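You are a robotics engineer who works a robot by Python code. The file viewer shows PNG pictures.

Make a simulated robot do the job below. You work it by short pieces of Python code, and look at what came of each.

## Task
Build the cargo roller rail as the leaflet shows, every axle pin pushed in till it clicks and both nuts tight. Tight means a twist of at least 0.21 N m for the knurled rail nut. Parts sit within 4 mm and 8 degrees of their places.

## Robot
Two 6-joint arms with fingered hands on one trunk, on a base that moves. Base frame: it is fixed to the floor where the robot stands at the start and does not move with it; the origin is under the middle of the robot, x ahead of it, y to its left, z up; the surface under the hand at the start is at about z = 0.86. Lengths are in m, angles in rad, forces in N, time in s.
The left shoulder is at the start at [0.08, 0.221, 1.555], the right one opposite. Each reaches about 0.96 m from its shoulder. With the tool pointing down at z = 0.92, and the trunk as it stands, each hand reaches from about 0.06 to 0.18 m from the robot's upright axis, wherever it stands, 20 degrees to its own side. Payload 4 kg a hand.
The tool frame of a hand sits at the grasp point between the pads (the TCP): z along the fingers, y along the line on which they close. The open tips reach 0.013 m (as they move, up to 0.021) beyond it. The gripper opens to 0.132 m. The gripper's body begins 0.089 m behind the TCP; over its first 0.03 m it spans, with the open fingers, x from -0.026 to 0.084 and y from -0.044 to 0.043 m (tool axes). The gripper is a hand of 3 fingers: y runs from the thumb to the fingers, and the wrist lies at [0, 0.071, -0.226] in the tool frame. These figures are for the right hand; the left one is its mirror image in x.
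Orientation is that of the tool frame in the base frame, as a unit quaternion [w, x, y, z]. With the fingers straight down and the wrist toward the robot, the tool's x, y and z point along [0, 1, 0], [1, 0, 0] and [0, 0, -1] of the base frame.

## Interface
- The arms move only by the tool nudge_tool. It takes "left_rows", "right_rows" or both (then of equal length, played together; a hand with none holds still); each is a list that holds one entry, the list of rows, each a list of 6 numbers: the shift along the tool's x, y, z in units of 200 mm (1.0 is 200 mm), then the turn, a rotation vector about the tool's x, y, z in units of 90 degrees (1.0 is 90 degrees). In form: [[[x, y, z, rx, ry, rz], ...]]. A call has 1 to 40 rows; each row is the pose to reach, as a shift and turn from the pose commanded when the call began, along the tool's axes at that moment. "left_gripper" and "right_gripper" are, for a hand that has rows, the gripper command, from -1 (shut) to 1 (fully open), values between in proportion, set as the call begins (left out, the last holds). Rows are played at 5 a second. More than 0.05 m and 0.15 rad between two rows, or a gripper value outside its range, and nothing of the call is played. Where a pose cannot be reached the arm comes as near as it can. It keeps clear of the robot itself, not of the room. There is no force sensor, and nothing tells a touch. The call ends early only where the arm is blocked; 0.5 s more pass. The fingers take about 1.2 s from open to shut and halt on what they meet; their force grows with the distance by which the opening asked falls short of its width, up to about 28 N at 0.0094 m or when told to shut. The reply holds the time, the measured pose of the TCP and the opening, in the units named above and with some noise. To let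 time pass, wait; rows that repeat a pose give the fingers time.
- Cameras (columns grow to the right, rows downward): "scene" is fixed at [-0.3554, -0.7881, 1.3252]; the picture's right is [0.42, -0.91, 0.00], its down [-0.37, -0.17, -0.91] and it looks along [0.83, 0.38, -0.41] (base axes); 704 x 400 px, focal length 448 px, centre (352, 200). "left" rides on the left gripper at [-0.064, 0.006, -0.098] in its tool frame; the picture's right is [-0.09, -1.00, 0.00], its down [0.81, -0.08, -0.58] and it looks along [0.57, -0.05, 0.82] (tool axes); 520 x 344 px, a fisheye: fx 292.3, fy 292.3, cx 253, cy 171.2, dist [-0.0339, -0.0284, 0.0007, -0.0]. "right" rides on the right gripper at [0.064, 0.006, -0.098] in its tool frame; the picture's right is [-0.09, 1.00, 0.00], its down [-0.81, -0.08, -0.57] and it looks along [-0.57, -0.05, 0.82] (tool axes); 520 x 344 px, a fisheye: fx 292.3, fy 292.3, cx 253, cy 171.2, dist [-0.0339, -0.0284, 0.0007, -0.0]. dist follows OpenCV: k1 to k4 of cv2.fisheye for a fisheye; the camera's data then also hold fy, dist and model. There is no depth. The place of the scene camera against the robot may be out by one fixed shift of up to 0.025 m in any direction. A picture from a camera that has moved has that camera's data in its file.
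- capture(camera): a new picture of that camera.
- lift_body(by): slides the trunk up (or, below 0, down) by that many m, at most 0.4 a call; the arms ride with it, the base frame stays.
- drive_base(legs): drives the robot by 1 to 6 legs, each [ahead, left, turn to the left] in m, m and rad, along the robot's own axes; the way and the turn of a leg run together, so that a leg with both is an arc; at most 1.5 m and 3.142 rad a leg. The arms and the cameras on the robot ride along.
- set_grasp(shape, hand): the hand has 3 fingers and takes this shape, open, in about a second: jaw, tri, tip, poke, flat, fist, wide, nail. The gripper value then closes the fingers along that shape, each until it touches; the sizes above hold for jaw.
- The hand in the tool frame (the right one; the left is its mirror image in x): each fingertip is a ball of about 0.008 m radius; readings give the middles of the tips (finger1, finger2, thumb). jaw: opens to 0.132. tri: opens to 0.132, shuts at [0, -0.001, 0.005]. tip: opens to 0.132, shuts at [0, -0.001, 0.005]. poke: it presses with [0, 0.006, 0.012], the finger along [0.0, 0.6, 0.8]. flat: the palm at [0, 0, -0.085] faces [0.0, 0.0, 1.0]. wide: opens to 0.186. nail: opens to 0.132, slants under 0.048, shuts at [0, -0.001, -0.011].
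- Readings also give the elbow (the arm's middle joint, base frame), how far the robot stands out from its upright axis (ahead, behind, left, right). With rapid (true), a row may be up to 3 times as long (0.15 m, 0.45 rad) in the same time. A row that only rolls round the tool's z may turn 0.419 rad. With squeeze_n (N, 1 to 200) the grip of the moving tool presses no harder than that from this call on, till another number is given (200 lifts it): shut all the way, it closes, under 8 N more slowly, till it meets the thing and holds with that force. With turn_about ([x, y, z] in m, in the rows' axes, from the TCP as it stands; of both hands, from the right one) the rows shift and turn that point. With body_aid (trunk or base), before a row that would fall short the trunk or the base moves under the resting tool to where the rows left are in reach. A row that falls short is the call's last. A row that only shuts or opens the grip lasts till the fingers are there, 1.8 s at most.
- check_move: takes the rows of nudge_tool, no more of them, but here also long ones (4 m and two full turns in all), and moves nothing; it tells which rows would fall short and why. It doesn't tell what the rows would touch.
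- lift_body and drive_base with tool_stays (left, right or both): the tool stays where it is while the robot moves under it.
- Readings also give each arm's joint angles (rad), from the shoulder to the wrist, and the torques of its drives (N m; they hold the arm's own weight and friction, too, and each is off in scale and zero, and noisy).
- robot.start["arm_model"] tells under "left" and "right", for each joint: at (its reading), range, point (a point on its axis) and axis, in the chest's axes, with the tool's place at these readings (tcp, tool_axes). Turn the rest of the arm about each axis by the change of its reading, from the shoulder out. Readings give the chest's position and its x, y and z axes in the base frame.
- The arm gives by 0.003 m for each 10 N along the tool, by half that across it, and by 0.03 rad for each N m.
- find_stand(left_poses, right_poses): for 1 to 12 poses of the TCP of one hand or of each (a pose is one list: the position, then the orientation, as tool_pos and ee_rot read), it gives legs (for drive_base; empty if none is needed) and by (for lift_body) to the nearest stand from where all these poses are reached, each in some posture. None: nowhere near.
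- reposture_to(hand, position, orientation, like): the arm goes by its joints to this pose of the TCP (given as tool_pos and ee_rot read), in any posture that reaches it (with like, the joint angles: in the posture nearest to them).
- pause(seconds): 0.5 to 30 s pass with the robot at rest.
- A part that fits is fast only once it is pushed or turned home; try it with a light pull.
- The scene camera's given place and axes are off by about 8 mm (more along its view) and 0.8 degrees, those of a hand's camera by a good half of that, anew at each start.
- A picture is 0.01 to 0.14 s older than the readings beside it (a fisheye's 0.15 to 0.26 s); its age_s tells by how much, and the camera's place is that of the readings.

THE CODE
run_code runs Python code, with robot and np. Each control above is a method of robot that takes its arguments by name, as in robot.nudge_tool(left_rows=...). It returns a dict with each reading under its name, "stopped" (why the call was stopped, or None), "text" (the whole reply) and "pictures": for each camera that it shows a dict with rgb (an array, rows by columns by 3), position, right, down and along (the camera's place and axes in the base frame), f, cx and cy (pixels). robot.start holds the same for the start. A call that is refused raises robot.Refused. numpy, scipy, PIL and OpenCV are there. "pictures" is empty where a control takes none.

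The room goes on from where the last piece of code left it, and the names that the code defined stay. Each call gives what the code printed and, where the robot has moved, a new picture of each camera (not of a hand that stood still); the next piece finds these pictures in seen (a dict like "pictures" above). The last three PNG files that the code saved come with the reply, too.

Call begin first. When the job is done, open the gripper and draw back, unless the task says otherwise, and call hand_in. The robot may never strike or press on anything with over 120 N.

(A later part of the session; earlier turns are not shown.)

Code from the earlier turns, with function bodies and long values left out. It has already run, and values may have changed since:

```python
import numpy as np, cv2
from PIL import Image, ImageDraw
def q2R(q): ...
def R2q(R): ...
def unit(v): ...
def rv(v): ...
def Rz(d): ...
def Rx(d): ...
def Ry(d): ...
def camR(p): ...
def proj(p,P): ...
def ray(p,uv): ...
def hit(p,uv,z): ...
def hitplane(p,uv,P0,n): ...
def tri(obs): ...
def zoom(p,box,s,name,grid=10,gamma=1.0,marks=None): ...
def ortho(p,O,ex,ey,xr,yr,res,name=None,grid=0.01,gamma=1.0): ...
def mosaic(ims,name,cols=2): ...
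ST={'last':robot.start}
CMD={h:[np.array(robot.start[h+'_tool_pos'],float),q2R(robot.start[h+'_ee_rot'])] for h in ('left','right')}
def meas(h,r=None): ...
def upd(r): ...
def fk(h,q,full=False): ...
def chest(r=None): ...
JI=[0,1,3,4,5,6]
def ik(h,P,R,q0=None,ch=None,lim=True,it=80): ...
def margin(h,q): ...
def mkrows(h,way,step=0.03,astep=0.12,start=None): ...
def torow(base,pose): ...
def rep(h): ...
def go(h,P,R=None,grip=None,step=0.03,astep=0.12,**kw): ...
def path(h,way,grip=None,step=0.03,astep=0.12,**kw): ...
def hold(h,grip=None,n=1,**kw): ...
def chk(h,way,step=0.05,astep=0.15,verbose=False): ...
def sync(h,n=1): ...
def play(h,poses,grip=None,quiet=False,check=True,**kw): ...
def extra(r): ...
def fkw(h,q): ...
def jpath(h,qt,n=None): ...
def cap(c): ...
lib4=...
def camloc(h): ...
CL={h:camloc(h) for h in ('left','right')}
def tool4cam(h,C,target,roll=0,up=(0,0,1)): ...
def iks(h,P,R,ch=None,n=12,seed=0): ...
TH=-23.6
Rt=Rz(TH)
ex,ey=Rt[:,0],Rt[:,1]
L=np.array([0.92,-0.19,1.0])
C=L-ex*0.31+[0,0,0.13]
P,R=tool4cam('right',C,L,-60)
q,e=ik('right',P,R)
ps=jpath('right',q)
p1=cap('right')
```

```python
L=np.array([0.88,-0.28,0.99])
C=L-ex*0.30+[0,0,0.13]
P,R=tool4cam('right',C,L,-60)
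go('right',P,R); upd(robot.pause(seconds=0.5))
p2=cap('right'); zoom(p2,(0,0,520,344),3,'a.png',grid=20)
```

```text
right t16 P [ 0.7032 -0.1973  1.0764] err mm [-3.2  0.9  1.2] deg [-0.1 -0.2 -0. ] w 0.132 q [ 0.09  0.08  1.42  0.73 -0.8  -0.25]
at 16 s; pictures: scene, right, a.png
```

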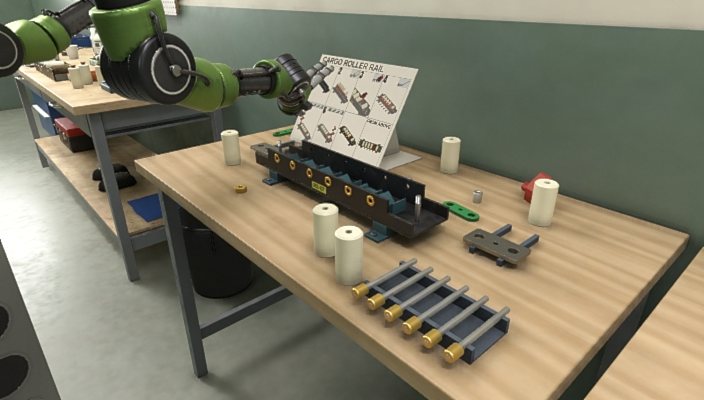

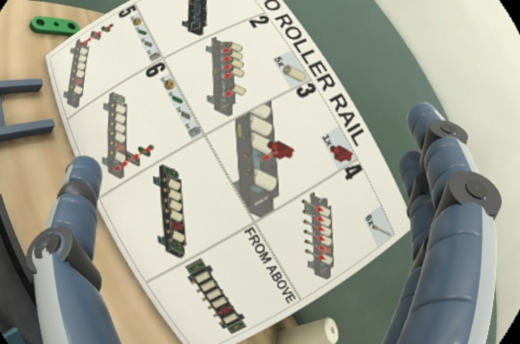

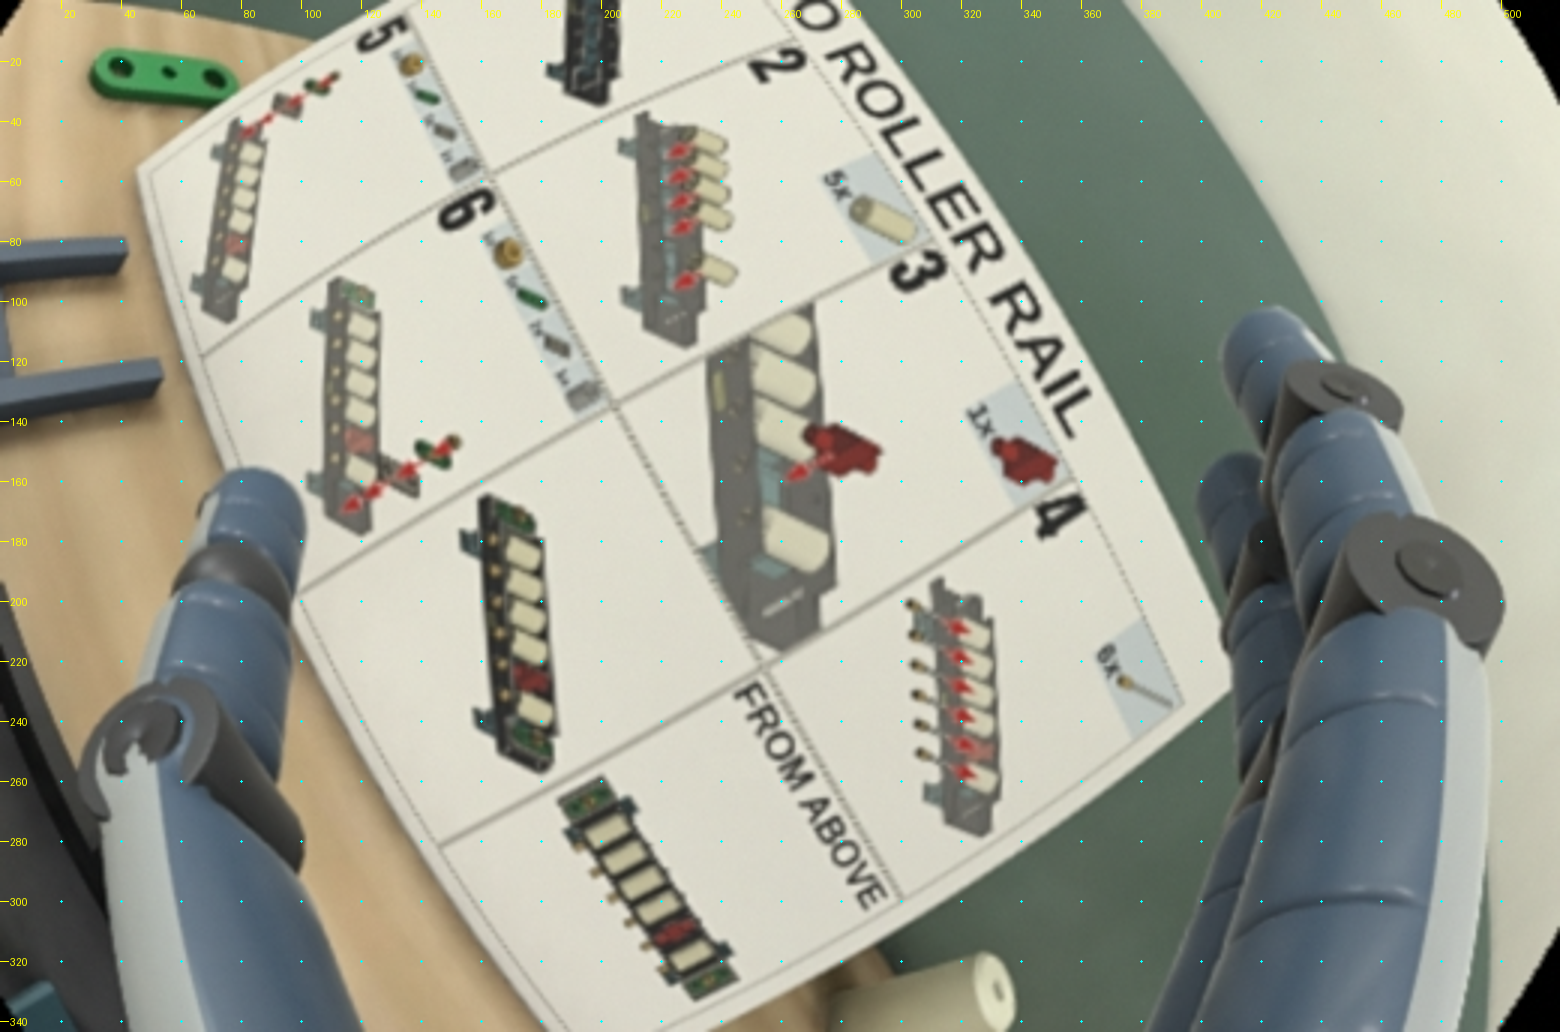

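```python
def z3(x,y): return (x/3-.5,y/3-.5)
pts={'BL':((189,368),(137,170)),'c12':((607,420),(493,173)),'c23':((750,676),(614,404)),'c34':((889,902),(763,664)),'b12':((301,604),(202,356)),'b23':((435,848),(300,595)),'t12':((917,260),(795,42)),'t23':((1052,498),(926,243)),'green':((206,229),(169,72))}
X={}
for k,(a,b) in pts.items():
    X[k],e=tri([(p1,z3(*a)),(p2,z3(*b))]); print(k,X[k],e)
A=np.array([X[k] for k in X if k!='green']); c=A.mean(0); n=np.linalg.svd(A-c)[2][2]; n*=np.sign(n[2]); print(c,n)
lx=unit(np.cross([0,0,1],n)); ly=np.cross(n,lx); LO=X['c23']; print(lx,ly)
ortho(p2,LO,lx,ly,(-.24,.24),(-.17,.19),0.0003,'a.png',grid=0.05)
```

```text
BL [0.8809 0.0071 0.8675] [array([-0.,  0.]), array([ 0., -0.])]
c12 [ 0.9027 -0.1176  0.9854] [array([ 0.3, -0.1]), array([-0.3,  0.1])]
c23 [ 0.8603 -0.2089  0.9851] [array([-0.2,  0.1]), array([ 0.2, -0.1])]
c34 [ 0.8191 -0.3     0.9862] [array([-0.6,  0.3]), array([ 0.7, -0.3])]
b12 [ 0.8395 -0.0912  0.8746] [array([-0.2,  0.1]), array([ 0.2, -0.1])]
b23 [ 0.8014 -0.1833  0.8704] [array([-0.1,  0. ]), array([ 0.1, -0. ])]
t12 [ 0.9674 -0.1456  1.0962] [array([-0.,  0.]), array([ 0., -0.])]
t23 [ 0.9149 -0.2344  1.0959] [array([-0.7,  0.3]), array([ 0.7, -0.4])]
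green [0.9387 0.0599 0.8703] [array([ 0.1, -0. ]), array([-0.1,  0. ])]
[ 0.8733 -0.1592  0.9702] [-0.7815  0.3589  0.5103]
[-0.4173 -0.9088  0.    ] [ 0.4638 -0.213   0.86  ]
at 16 s; pictures: a.png
```

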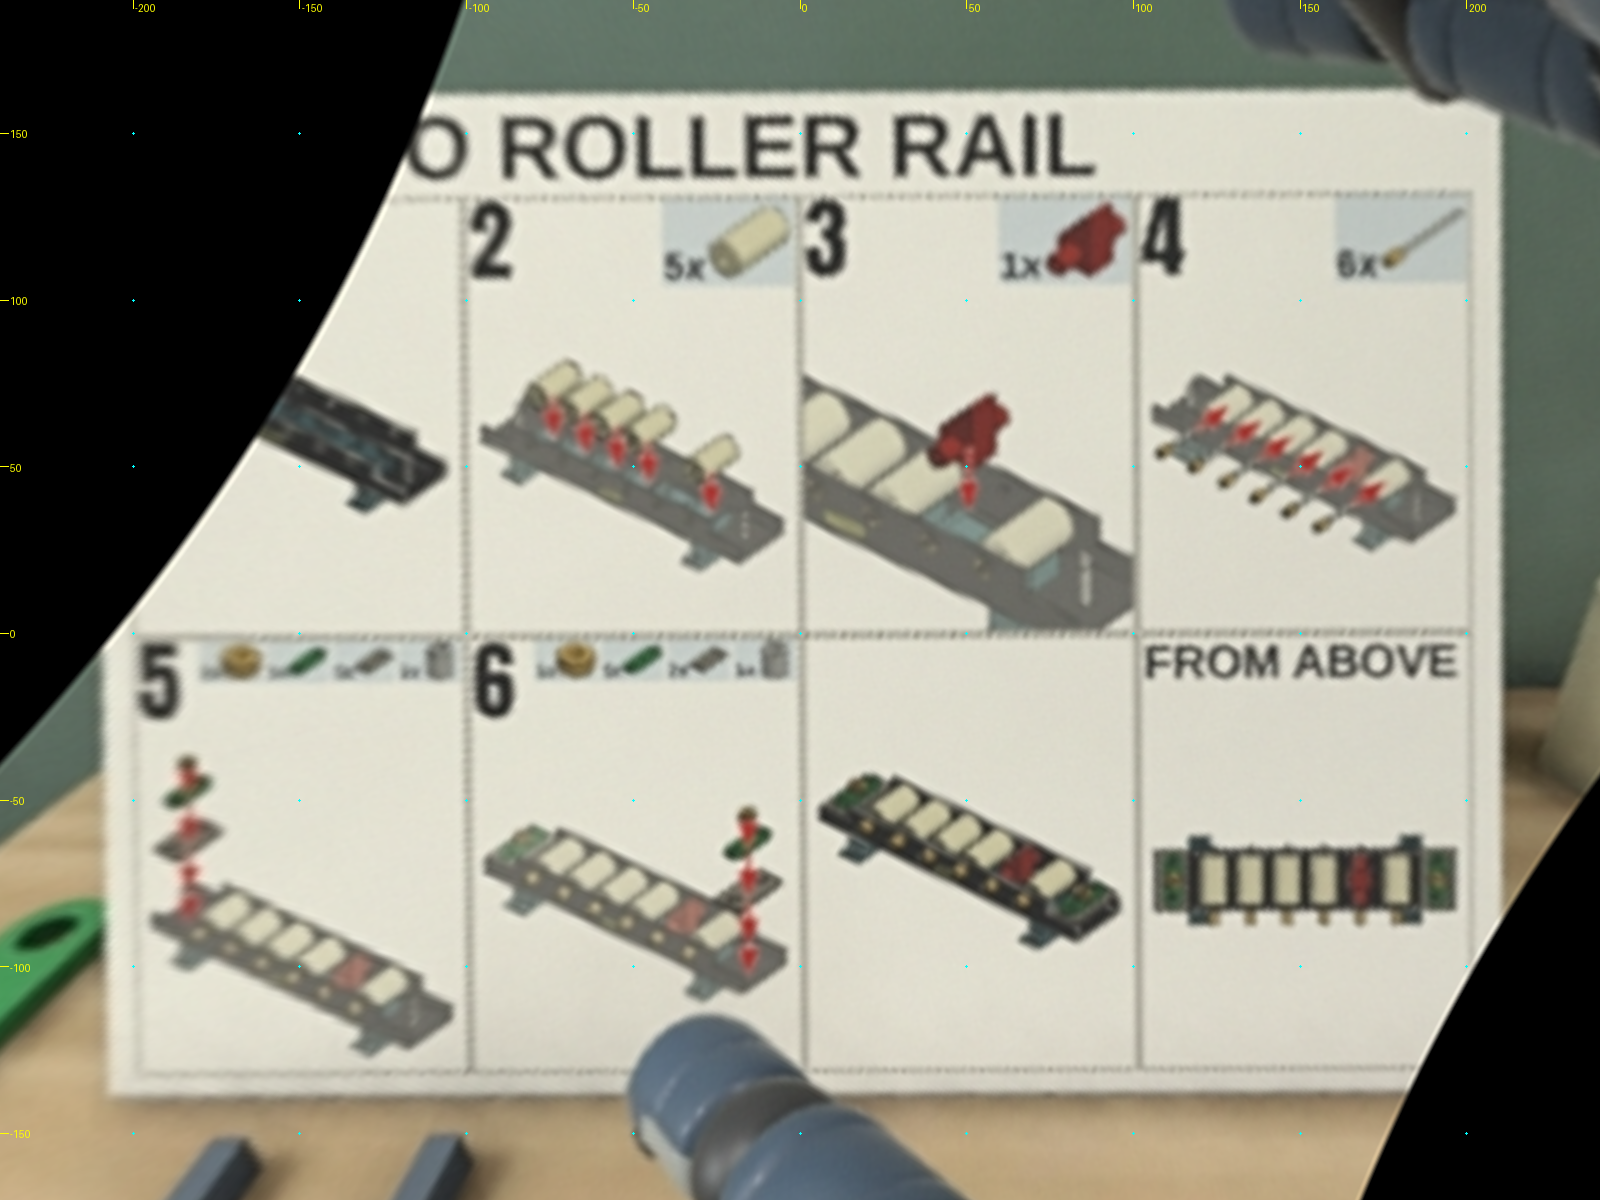

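```python
lib5=r'''
def handpts(h,w=0.132):
    s=1 if h=='right' else -1; y=w/2+0.008; out=[]
    for x0,sg in ((.012,1),(-.012,1),(0,-1)):
        a=np.array([x0,sg*y,.005]); b=np.array([x0,sg*.032,-.092]); m=(a+b)/2+[0,sg*max(0,0.016*(1-w/.132)),0]
        for k in range(4): out.append(list(a+(m-a)*k/4)+[.0085+.001*k])
        for k in range(4): out.append(list(m+(b-m)*k/4)+[.013])
    out+=[[0,.016,-.115,.03],[0,-.016,-.115,.03],[0,0,-.14,.038],[0,.035,-.18,.042],[0,.071,-.226,.05],[s*.064,.006,-.108,.023],[s*.04,.01,-.13,.022]]
    return np.array(out)
OBS={}
def addbox(n,c,R,half): OBS[n]=('b',np.array(c,float),np.array(R,float),np.array(half,float))
def addcyl(n,c,r,z0,z1): OBS[n]=('c',np.array(c[:2],float),r,z0,z1)
def sdf(o,P):
    if o[0]=='b':
        d=np.abs((P-o[1])@o[2])-o[3]
    else:
        d=np.stack([np.linalg.norm(P[:,:2]-o[1],axis=1)-o[2],np.abs(P[:,2]-(o[3]+o[4])/2)-(o[4]-o[3])/2],1)
    return np.linalg.norm(np.maximum(d,0),axis=1)+np.minimum(d.max(1),0)
def armpts(h,q,ch=None):
    cp,cR=ch or chest(); p,R,pts,axs=fk(h,q,True); e=cR@pts[3]+cp; w=cR@pts[5]+cp; f=cR@pts[4]+cp
    return np.array([list(w+(f-w)*k/5)+[.045+.003*k] for k in range(6)]+[list(e)+[.085],list((e+f)/2)+[.07]])
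def clear(h,poses,w=0.132,skip=(),q0=None,ch=None,show=True,extra=None):
    q=np.array(q0 if q0 is not None else ST['last'][h+'_joint angles'],float); H=handpts(h,w); res={}; mm=9; err=0
    if extra is not None: H=np.r_[H,extra]
    for k,(P,R) in enumerate(poses):
        q,e=ik(h,P,R,q,ch); mm=min(mm,margin(h,q)); err=max(err,e)
        A=np.r_[np.c_[H[:,:3]@R.T+P,H[:,3]],armpts(h,q,ch)]
        for n,o in OBS.items():
            if n in skip: continue
            d=sdf(o,A[:,:3])-A[:,3]; i=d.argmin()
            if n not in res or d[i]<res[n][0]: res[n]=(round(float(d[i]),3),k,int(i))
    s=sorted(res.items(),key=lambda t:t[1][0])
    if show: print('clear',h,s[:4],'n',len(poses),'ikerr %.4f margin %.2f'%(err,mm),'q',np.round(q[JI],2))
    return (s[0][1][0] if err<0.004 else -1),q
def sgo(h,way,w=None,skip=(),minc=0.012,step=0.03,astep=0.12,grip=None,extra=None,**kw):
    ps=mkrows(h,way,step,astep); w=ST['last'][h+'_grip_width'] if w is None else w
    c,q=clear(h,ps,w,skip,extra=extra)
    if c<minc: raise RuntimeError('too close or infeasible %.3f'%c)
    return play(h,ps,grip,**kw)
def sj(h,P,R,q0=None,w=None,skip=(),minc=0.012,extra=None,**kw):
    q,e=ik(h,P,R,q0)
    if e>1e-3: raise RuntimeError('no ik %.4f %s'%(e,q))
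    ps=jpath(h,q); ps+=mkrows(h,[(P,R)],start=ps[-1]); w=ST['last'][h+'_grip_width'] if w is None else w
    c,q=clear(h,ps,w,skip,extra=extra)
    if c<minc: raise RuntimeError('too close or infeasible %.3f'%c)
    return play(h,ps,**kw)
PICS=[]
def snap(h,n=1,wait=0.5):
    if wait: upd(robot.pause(seconds=wait))
    ps=[cap(h) for i in range(n)]; p=dict(ps[-1])
    if n>1:
        p['rgb']=np.mean([x['rgb'] for x in ps],0).round().astype(np.uint8)
        for k in ('position','right','down','along'): p[k]=np.mean([x[k] for x in ps],0)
    p['cam']=h; p['r']={k:v for k,v in ST['last'].items() if k not in('pictures','text','arm_model')}; p['id']=len(PICS); PICS.append(p); return p
'''
open('lib5.py','w').write(lib5); exec(lib5)
TH=-24.3; Rt=Rz(TH); ex,ey=Rt[:,0],Rt[:,1]
addbox('table',Rt@[0.72,0.0,0.82],Rt,[0.38,0.9,0.04])
addbox('leaf',LO+ly*0.012,np.array([lx,ly,n]).T,[.215,.155,.004]); LN=n.copy()
addbox('rail',Rt@[0.66,-0.03,0.90],Rt,[0.075,0.33,0.05])
for k,c in enumerate([(0.69,0.10),(0.34,-0.41),(0.27,-0.49),(0.90,-0.53),(0.66,-0.79)]): addcyl('r%d'%k,c,0.04,0.86,0.96)
def leafview(a,b,d=0.17,roll=-60,dz=0):
    L=LO+lx*a+ly*b; C=L+LN*d+[0,0,dz]; return tool4cam('right',C,L,roll)
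P,R=leafview(0.05,0.07,0.165)
sgo('right',[(P,R)]); p3=snap('right',3)
ortho(p3,LO,lx,ly,(-.03,.17),(-.01,.14),0.00013,'a.png',grid=0)
```

```text
clear right [('leaf', (0.027, 4, 16)), ('rail', (0.053, 0, 16)), ('table', (0.143, 4, 16)), ('r1', (0.185, 0, 34))] n 5 ikerr 0.0000 margin 0.68 q [ 0.16  0.59  0.72  0.84 -0.8  -0.38]
right t18 P [ 0.8328 -0.2469  1.0726] err mm [-4.7  0.6  1.2] deg [-0.2 -0.1  0.3] w 0.132 q [ 0.16  0.54  0.81  0.81 -0.83 -0.34]
at 18 s; pictures: scene, right, a.png
```

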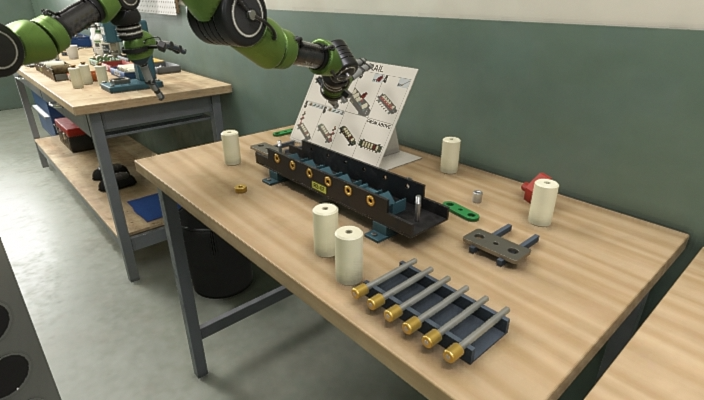

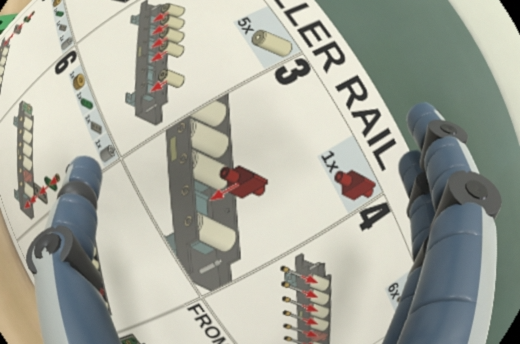

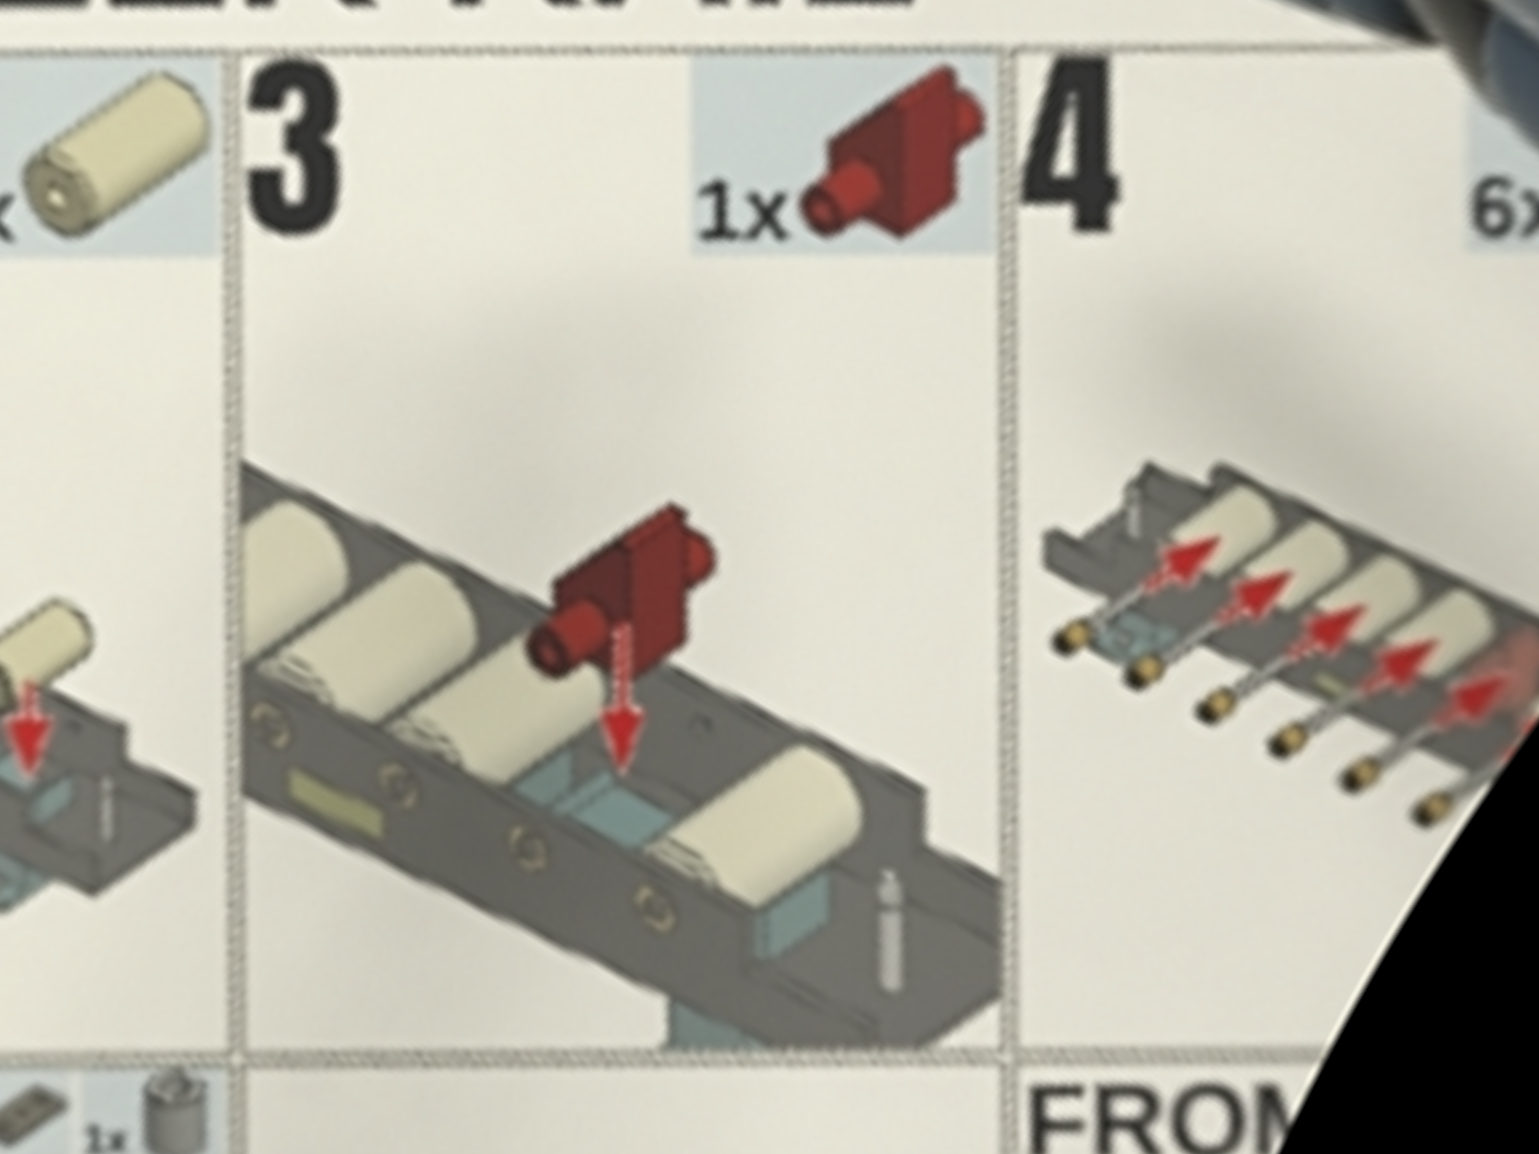

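```python
for roll in (-60,-30,-10):
  for d,dz in ((0.15,0.05),(0.16,0.03)):
    P,R=leafview(0.10,-0.065,d,roll,dz); print(roll,d,dz,end=' ')
    clear('right',mkrows('right',[(CMD['right'][0]+LN*.03,None),(P+LN*.03,R),(P,R)]))
```

```text
-60 0.15 0.05 clear right [('rail', (-0.017, 5, 16)), ('leaf', (0.027, 6, 8)), ('table', (0.054, 6, 16)), ('r1', (0.163, 5, 34))] n 7 ikerr 0.0000 margin 0.73 q [ 0.23  0.44  0.76  0.83 -0.95 -0.31]
-60 0.16 0.03 clear right [('rail', (-0.021, 5, 17)), ('leaf', (0.031, 6, 8)), ('table', (0.044, 6, 16)), ('r1', (0.151, 5, 34))] n 7 ikerr 0.0000 margin 0.68 q [ 0.23  0.43  0.71  0.91 -0.84 -0.45]
-30 0.15 0.05 clear right [('rail', (0.0, 6, 20)), ('leaf', (0.033, 6, 8)), ('table', (0.075, 6, 16)), ('r1', (0.137, 5, 33))] n 7 ikerr 0.0000 margin 0.66 q [ 0.17  0.38  0.7   1.43 -0.65 -0.44]
-30 0.16 0.03 clear right [('rail', (-0.012, 6, 20)), ('leaf', (0.034, 6, 8)), ('table', (0.066, 6, 16)), ('r1', (0.124, 5, 33))] n 7 ikerr 0.0000 margin 0.47 q [ 0.17  0.44  0.51  1.71 -0.63 -0.81]
-10 0.15 0.05 clear right [('rail', (0.013, 9, 20)), ('leaf', (0.039, 9, 8)), ('table', (0.092, 9, 16)), ('r1', (0.139, 8, 33))] n 10 ikerr 0.0000 margin 0.53 q [ 0.09  0.41  0.56  2.12 -0.54 -0.81]
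-10 0.16 0.03 clear right [('rail', (-0.006, 9, 26)), ('leaf', (0.038, 9, 8)), ('table', (0.084, 9, 26)), ('r1', (0.13, 8, 33))] n 10 ikerr 0.0092 margin 0.09 q [ 0.09  0.58  0.13  2.48 -0.74 -1.28]
at 18 s; pictures: none, as the robot has not moved
```

```python
P,R=leafview(0.11,-0.065,0.135,-25,0.08)
sgo('right',[(CMD['right'][0]+LN*.02,None),(P,R)]); p4=snap('right',3)
ortho(p4,LO,lx,ly,(0,.205),(-.12,-.02),0.00012,'a.png',grid=0)
P,R=leafview(-0.04,-0.06,0.135,-25,0.08)
sgo('right',[(P,R)]); p5=snap('right',3)
ortho(p5,LO,lx,ly,(-.11,.03),(-.125,.005),0.00011,'b.png',grid=0)
P,R=leafview(-0.15,-0.06,0.135,-45,0.09)
sgo('right',[(P,R)]); p6=snap('right',3)
ortho(p6,LO,lx,ly,(-.21,-.07),(-.135,.005),0.00011,'c.png',grid=0)
```

```text
clear right [('rail', (0.02, 6, 19)), ('leaf', (0.035, 6, 8)), ('table', (0.093, 6, 16)), ('r1', (0.15, 6, 33))] n 7 ikerr 0.0000 margin 0.84 q [ 0.18  0.33  0.88  1.24 -0.7  -0.05]
right t20 P [ 0.7464 -0.2733  0.9887] err mm [-2.5  1.8  0. ] deg [ 0.1  0.1 -0.1] w 0.132 q [ 0.18  0.3   0.94  1.2  -0.7  -0.  ]
clear right [('rail', (0.021, 0, 19)), ('leaf', (0.035, 0, 8)), ('table', (0.094, 0, 16)), ('r0', (0.149, 5, 25))] n 6 ikerr 0.0000 margin 0.26 q [-0.1   0.67  0.3   1.71 -0.42 -0.45]
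right t23 P [ 0.8124 -0.139   0.9935] err mm [-1.4  0.8  0.5] deg [-0.1  0.1 -0.1] w 0.132 q [-0.1   0.57  0.5   1.48 -0.41 -0.2 ]
clear right [('rail', (0.021, 1, 18)), ('leaf', (0.033, 3, 8)), ('table', (0.093, 3, 16)), ('r0', (0.098, 3, 22))] n 4 ikerr 0.0639 margin 0.00 q [-0.2   0.96  0.03  1.3  -0.41 -0.26]
Traceback (most recent call last):
  File "code15", line 9, in <module>
    sgo('right',[(P,R)]); p6=snap('right',3)
    ~~~^^^^^^^^^^^^^^^^^
RuntimeError: too close or infeasible -1.000
at 23 s; pictures: scene, right, a.png, b.png
```

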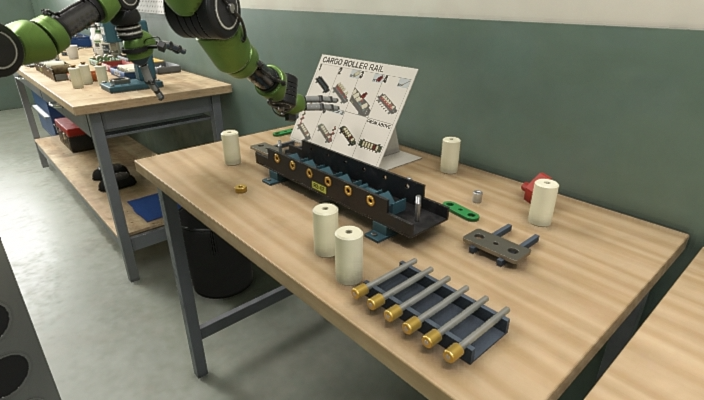

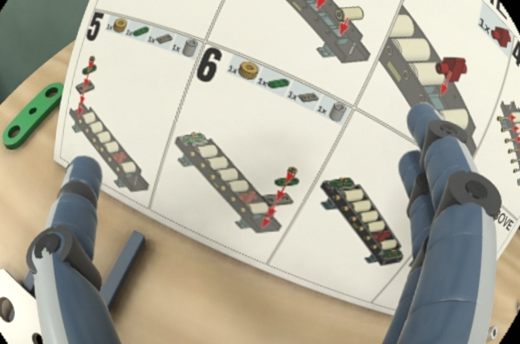

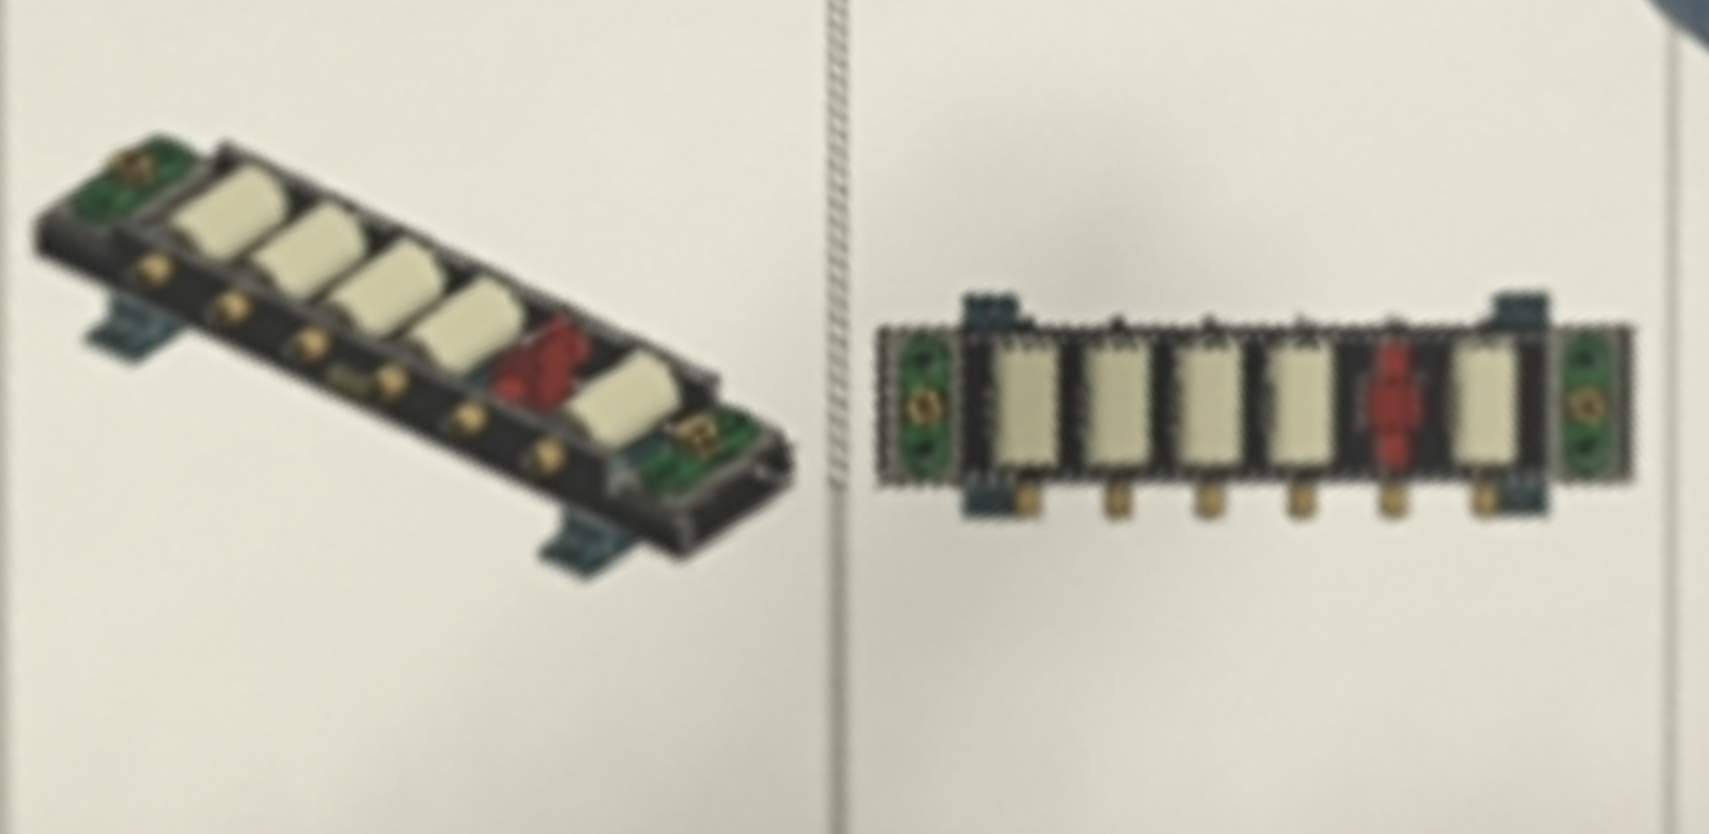

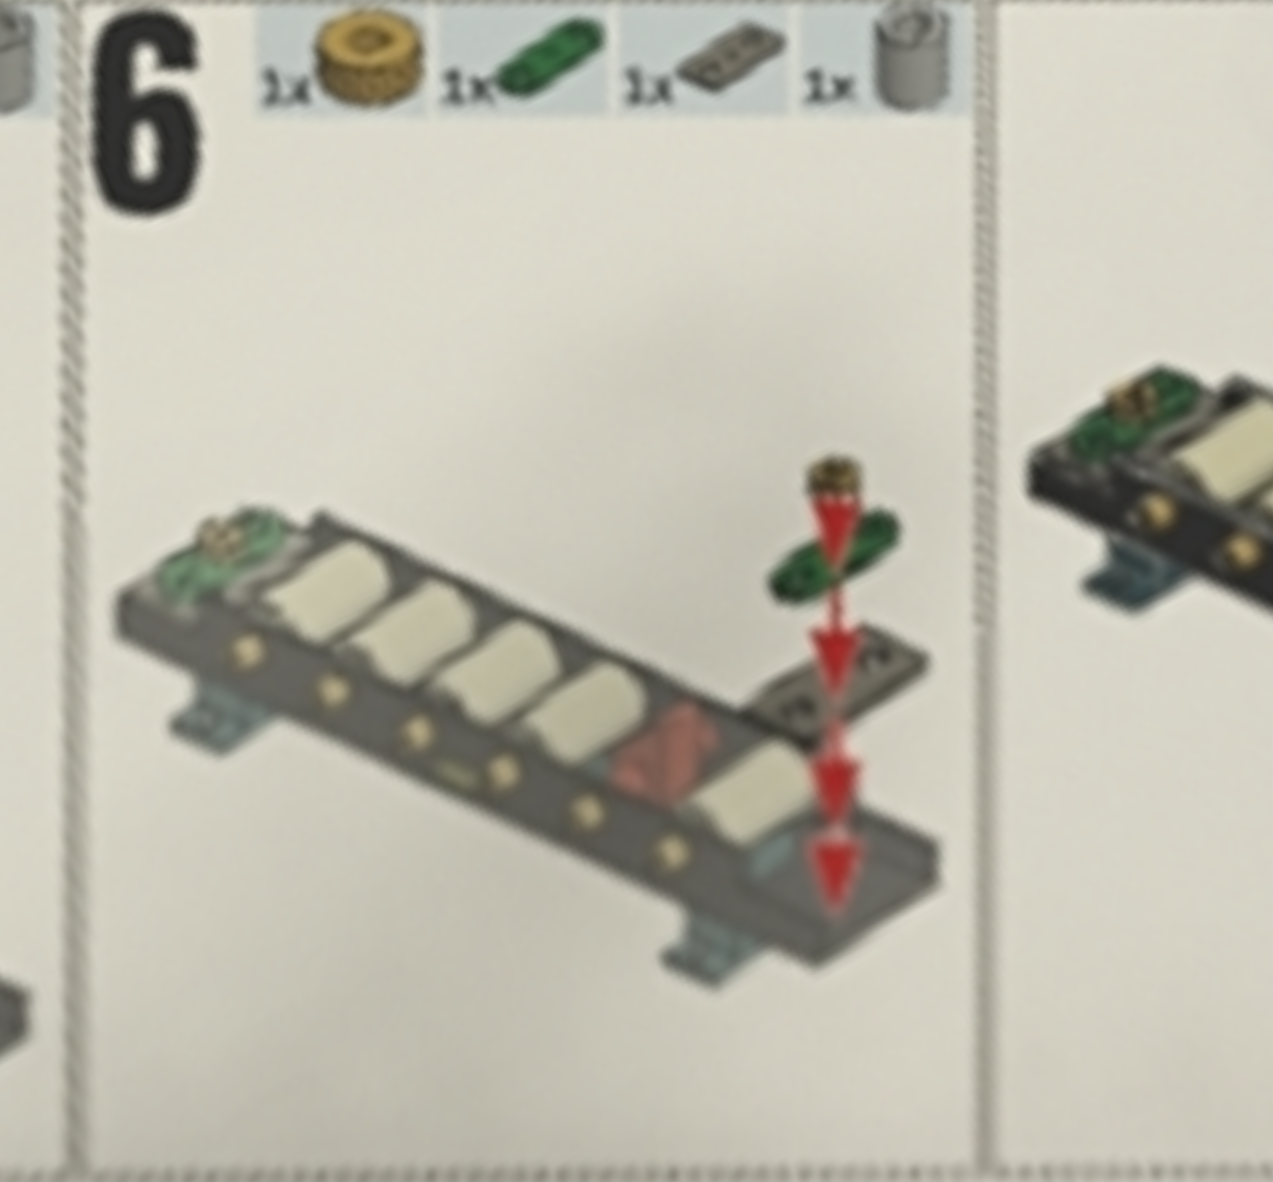

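```python
lib6=r'''
def T(v,u,z): return Rt@np.array([v,u,z],float)
def toT(P): return Rt.T@np.array(P,float)
def view(h,C,target,rolls=range(-180,180,15),minc=0.02,up=None,dry=False,n=2,w=None,extra=None,skip=()):
    best=None; q0=np.array(ST['last'][h+'_joint angles'],float); w=ST['last'][h+'_grip_width'] if w is None else w
    cands=[]
    for roll in rolls:
        P,R=tool4cam(h,np.array(C),target,roll,up=ex if up is None else up)
        q,e=ik(h,P,R,q0,it=50)
        if e>1e-3 or margin(h,q)<0.12 or abs(q[5])<0.25 or q[3]<0.35: continue
        cands.append((np.abs(q-q0).sum()-2*min(margin(h,q),.5),roll,P,R,q))
    for c,roll,P,R,q in sorted(cands,key=lambda t:t[0]):
        ps=jpath(h,q); ps+=mkrows(h,[(P,R)],start=ps[-1])
        cl,_=clear(h,ps,w,show=False,extra=extra,skip=skip)
        if cl>minc:
            print('view roll',roll,'clear',cl,'q',np.round(q[JI],2))
            if dry: return
            play(h,ps,quiet=True); p=snap(h,n); print('pic',p['id']); return p
    raise RuntimeError('no view')
def top(p,z,vr,ur,res,name=None,grid=0.05,gamma=1.0):
    # right = -u, up = +v ; labels: horizontal = -u
    return ortho(p,[0,0,z],-ey,ex,(-ur[1],-ur[0]),vr,res,name,grid,gamma)
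'''
open('lib6.py','w').write(lib6); exec(lib6)
sgo('right',[(CMD['right'][0]+LN*.10+[0,0,.06],None)])
a=view('right',T(0.62,0.10,1.25),T(0.68,0.12,0.86))
b=view('right',T(0.60,-0.15,1.25),T(0.66,-0.15,0.86))
c=view('right',T(0.55,-0.40,1.25),T(0.62,-0.42,0.86))
for k,p in zip('abc',(a,b,c)): top(p,0.86,(0.3,1.15),(-0.8,0.65),0.001,k+'.png')
```

```text
clear right [('rail', (0.037, 0, 17)), ('leaf', (0.061, 0, 8)), ('table', (0.12, 0, 16)), ('r0', (0.142, 2, 17))] n 5 ikerr 0.0000 margin 0.72 q [-0.19  0.19  1.43  0.58 -0.65  0.84]
right t25 P [ 0.7317 -0.104   1.1055] err mm [-3.9 -0.1  1.5] deg [-0.1  0.3 -0.1] w 0.132 q [-0.2   0.17  1.46  0.55 -0.66  0.87]
view roll -15 clear 0.127 q [-0.02  0.05  1.89  0.62 -1.21  1.38]
pic 3
view roll 15 clear 0.163 q [ 0.48 -0.19  2.14  0.63 -1.21  1.41]
pic 4
view roll 45 clear 0.163 q [ 1.09 -0.16  2.09  0.74 -1.23  1.33]
pic 5
at 32 s; pictures: scene, right, a.png, b.png, c.png
```

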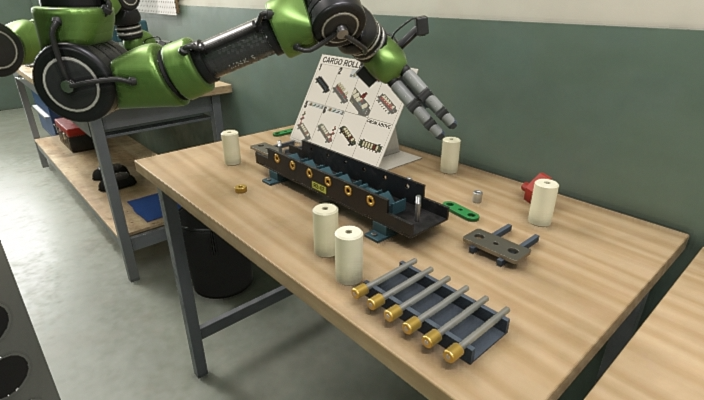

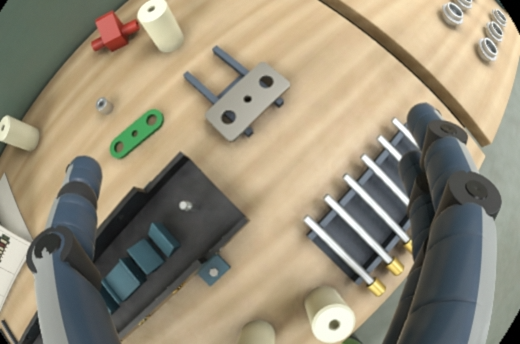

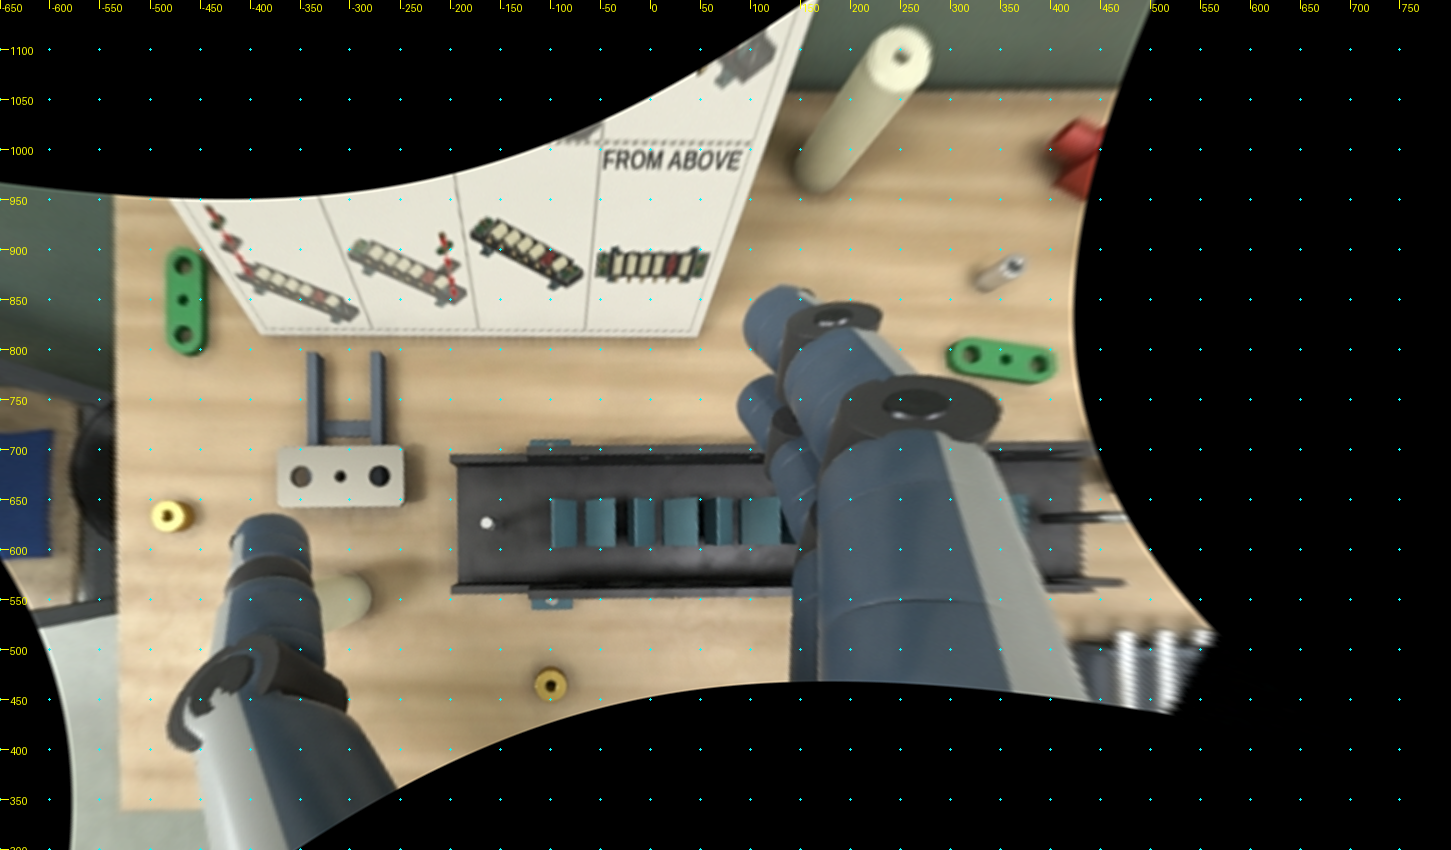

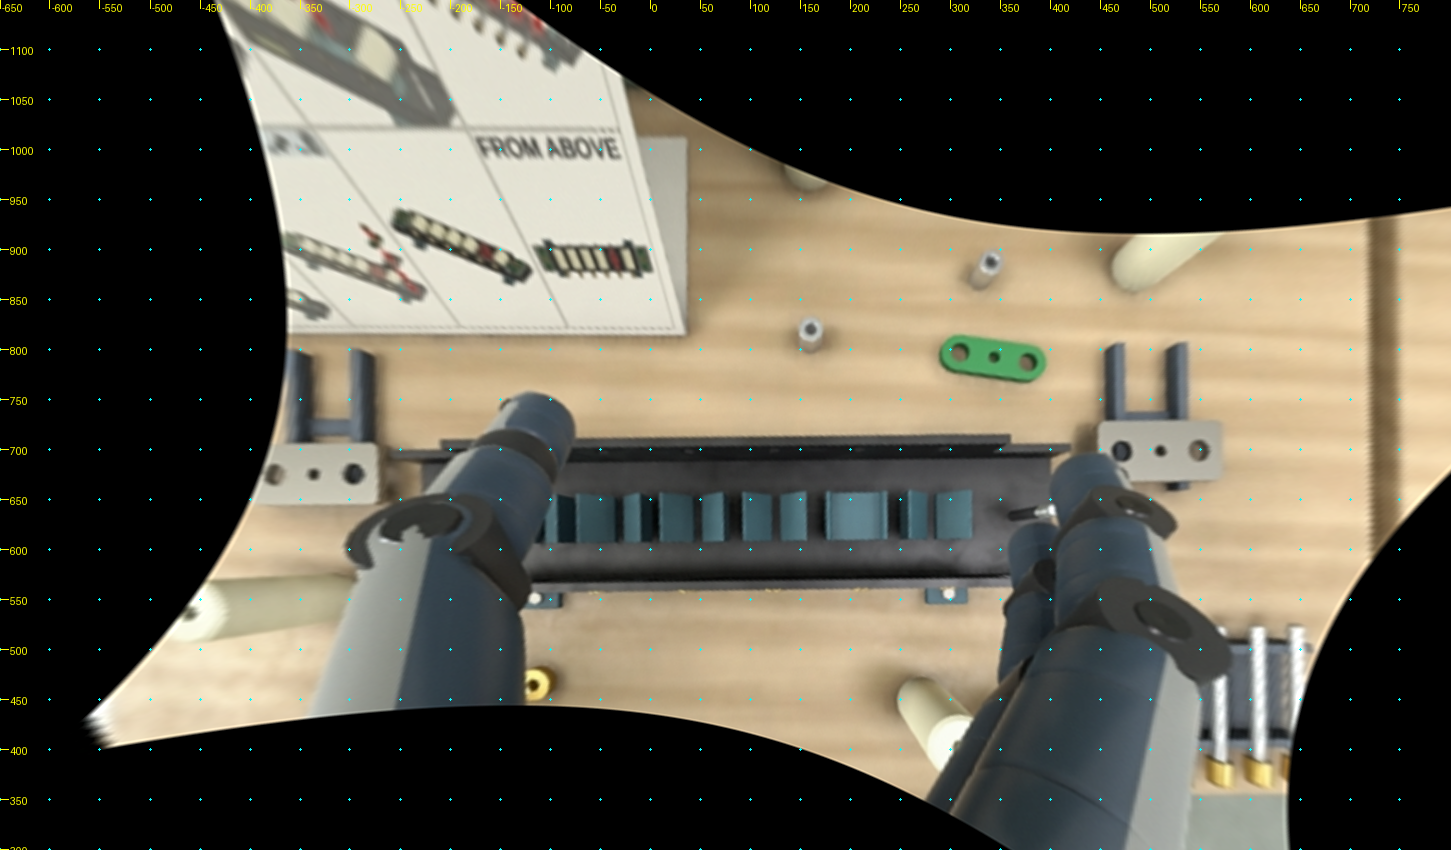

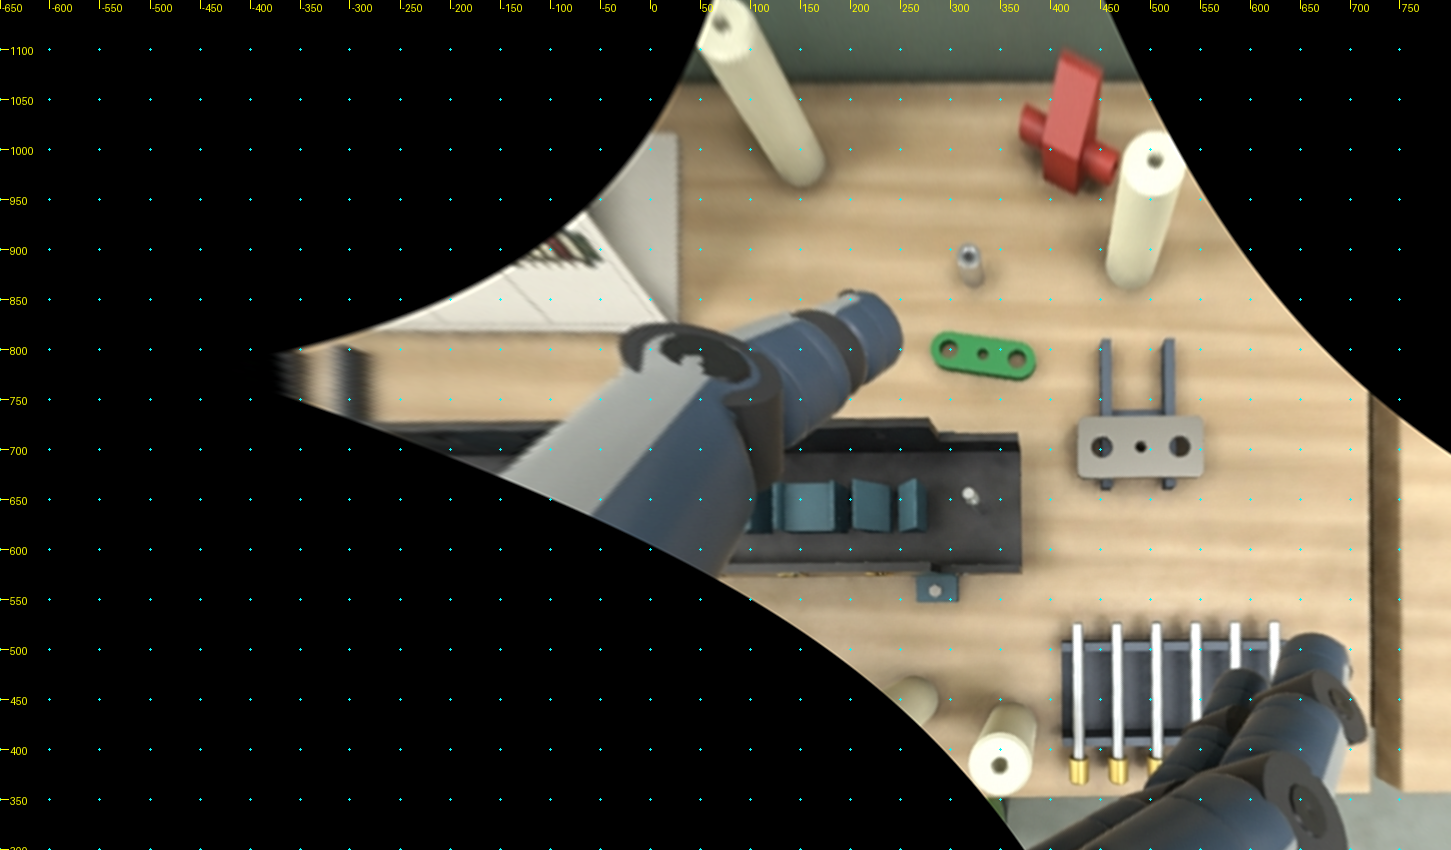

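```python
TH=-23.8; Rt=Rz(TH); ex,ey=Rt[:,0],Rt[:,1]
OBS.clear()
addbox('table',T(0.71,-0.09,0.83),Rt,[0.36,0.63,0.03])
addbox('table2',T(0.71,-1.3,0.83),Rt,[0.36,0.56,0.03])
addbox('wall',T(1.17,0,1.0),Rt,[0.1,2,1])
addbox('leaf',LO+ly*0.012,np.array([lx,ly,LN]).T,[.215,.155,.004])
addbox('leafstand',T(0.93,0.17,0.91),Rt,[.09,.21,.05])
addbox('rail',T(0.63,-0.085,0.905),Rt,[0.06,0.27,0.045])
for k,c in enumerate([(0.55,0.305),(0.447,-0.265),(0.42,-0.36),(0.985,-0.152),(0.882,-0.48)]): addcyl('r%d'%k,T(*c,0),0.028,0.86,0.95)
addcyl('latch',T(0.99,-0.42,0),0.05,0.86,0.92)
addbox('rack',T(0.45,-0.52,0.875),Rt,[0.08,0.11,0.025])
for p_ in (p1,p2): p_['cam']='right'; p_['id']=len(PICS); PICS.append(p_)
Lc=LO+ly*0.0
cal=[]
for C,rolls in ((T(0.60,-0.12,1.15),[-110,-100,-90]),(T(0.66,0.05,1.17),[-135,-120,-105]),(T(0.62,0.25,1.15),[-60,-45,-30]),(T(0.72,0.15,1.25),[-20,-10,0]),(T(0.62,-0.05,1.2),[30,15,0])):
    try: cal.append(view('right',C,Lc,rolls,up=[0,0,1],minc=0.03))
    except RuntimeError as e: print(C,e)
mosaic([Image.fromarray(p['rgb']) for p in cal],'a.png',3)
```

```text
view roll -90 clear 0.071 q [ 0.53  0.33  1.35  0.56 -1.76 -1.39]
pic 8
view roll -105 clear 0.068 q [ 0.17  0.52  1.2   0.23 -1.69 -0.87]
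pic 9
view roll -60 clear 0.073 q [-0.31  0.26  1.3  -0.03 -0.69  0.91]
pic 10
view roll -10 clear 0.109 q [-0.06  0.31  1.43  0.6  -0.76  1.06]
pic 11
view roll 30 clear 0.124 q [ 0.32 -0.04  1.47  1.88 -1.01  0.  ]
pic 12
at 50 s; pictures: scene, right, a.png
```

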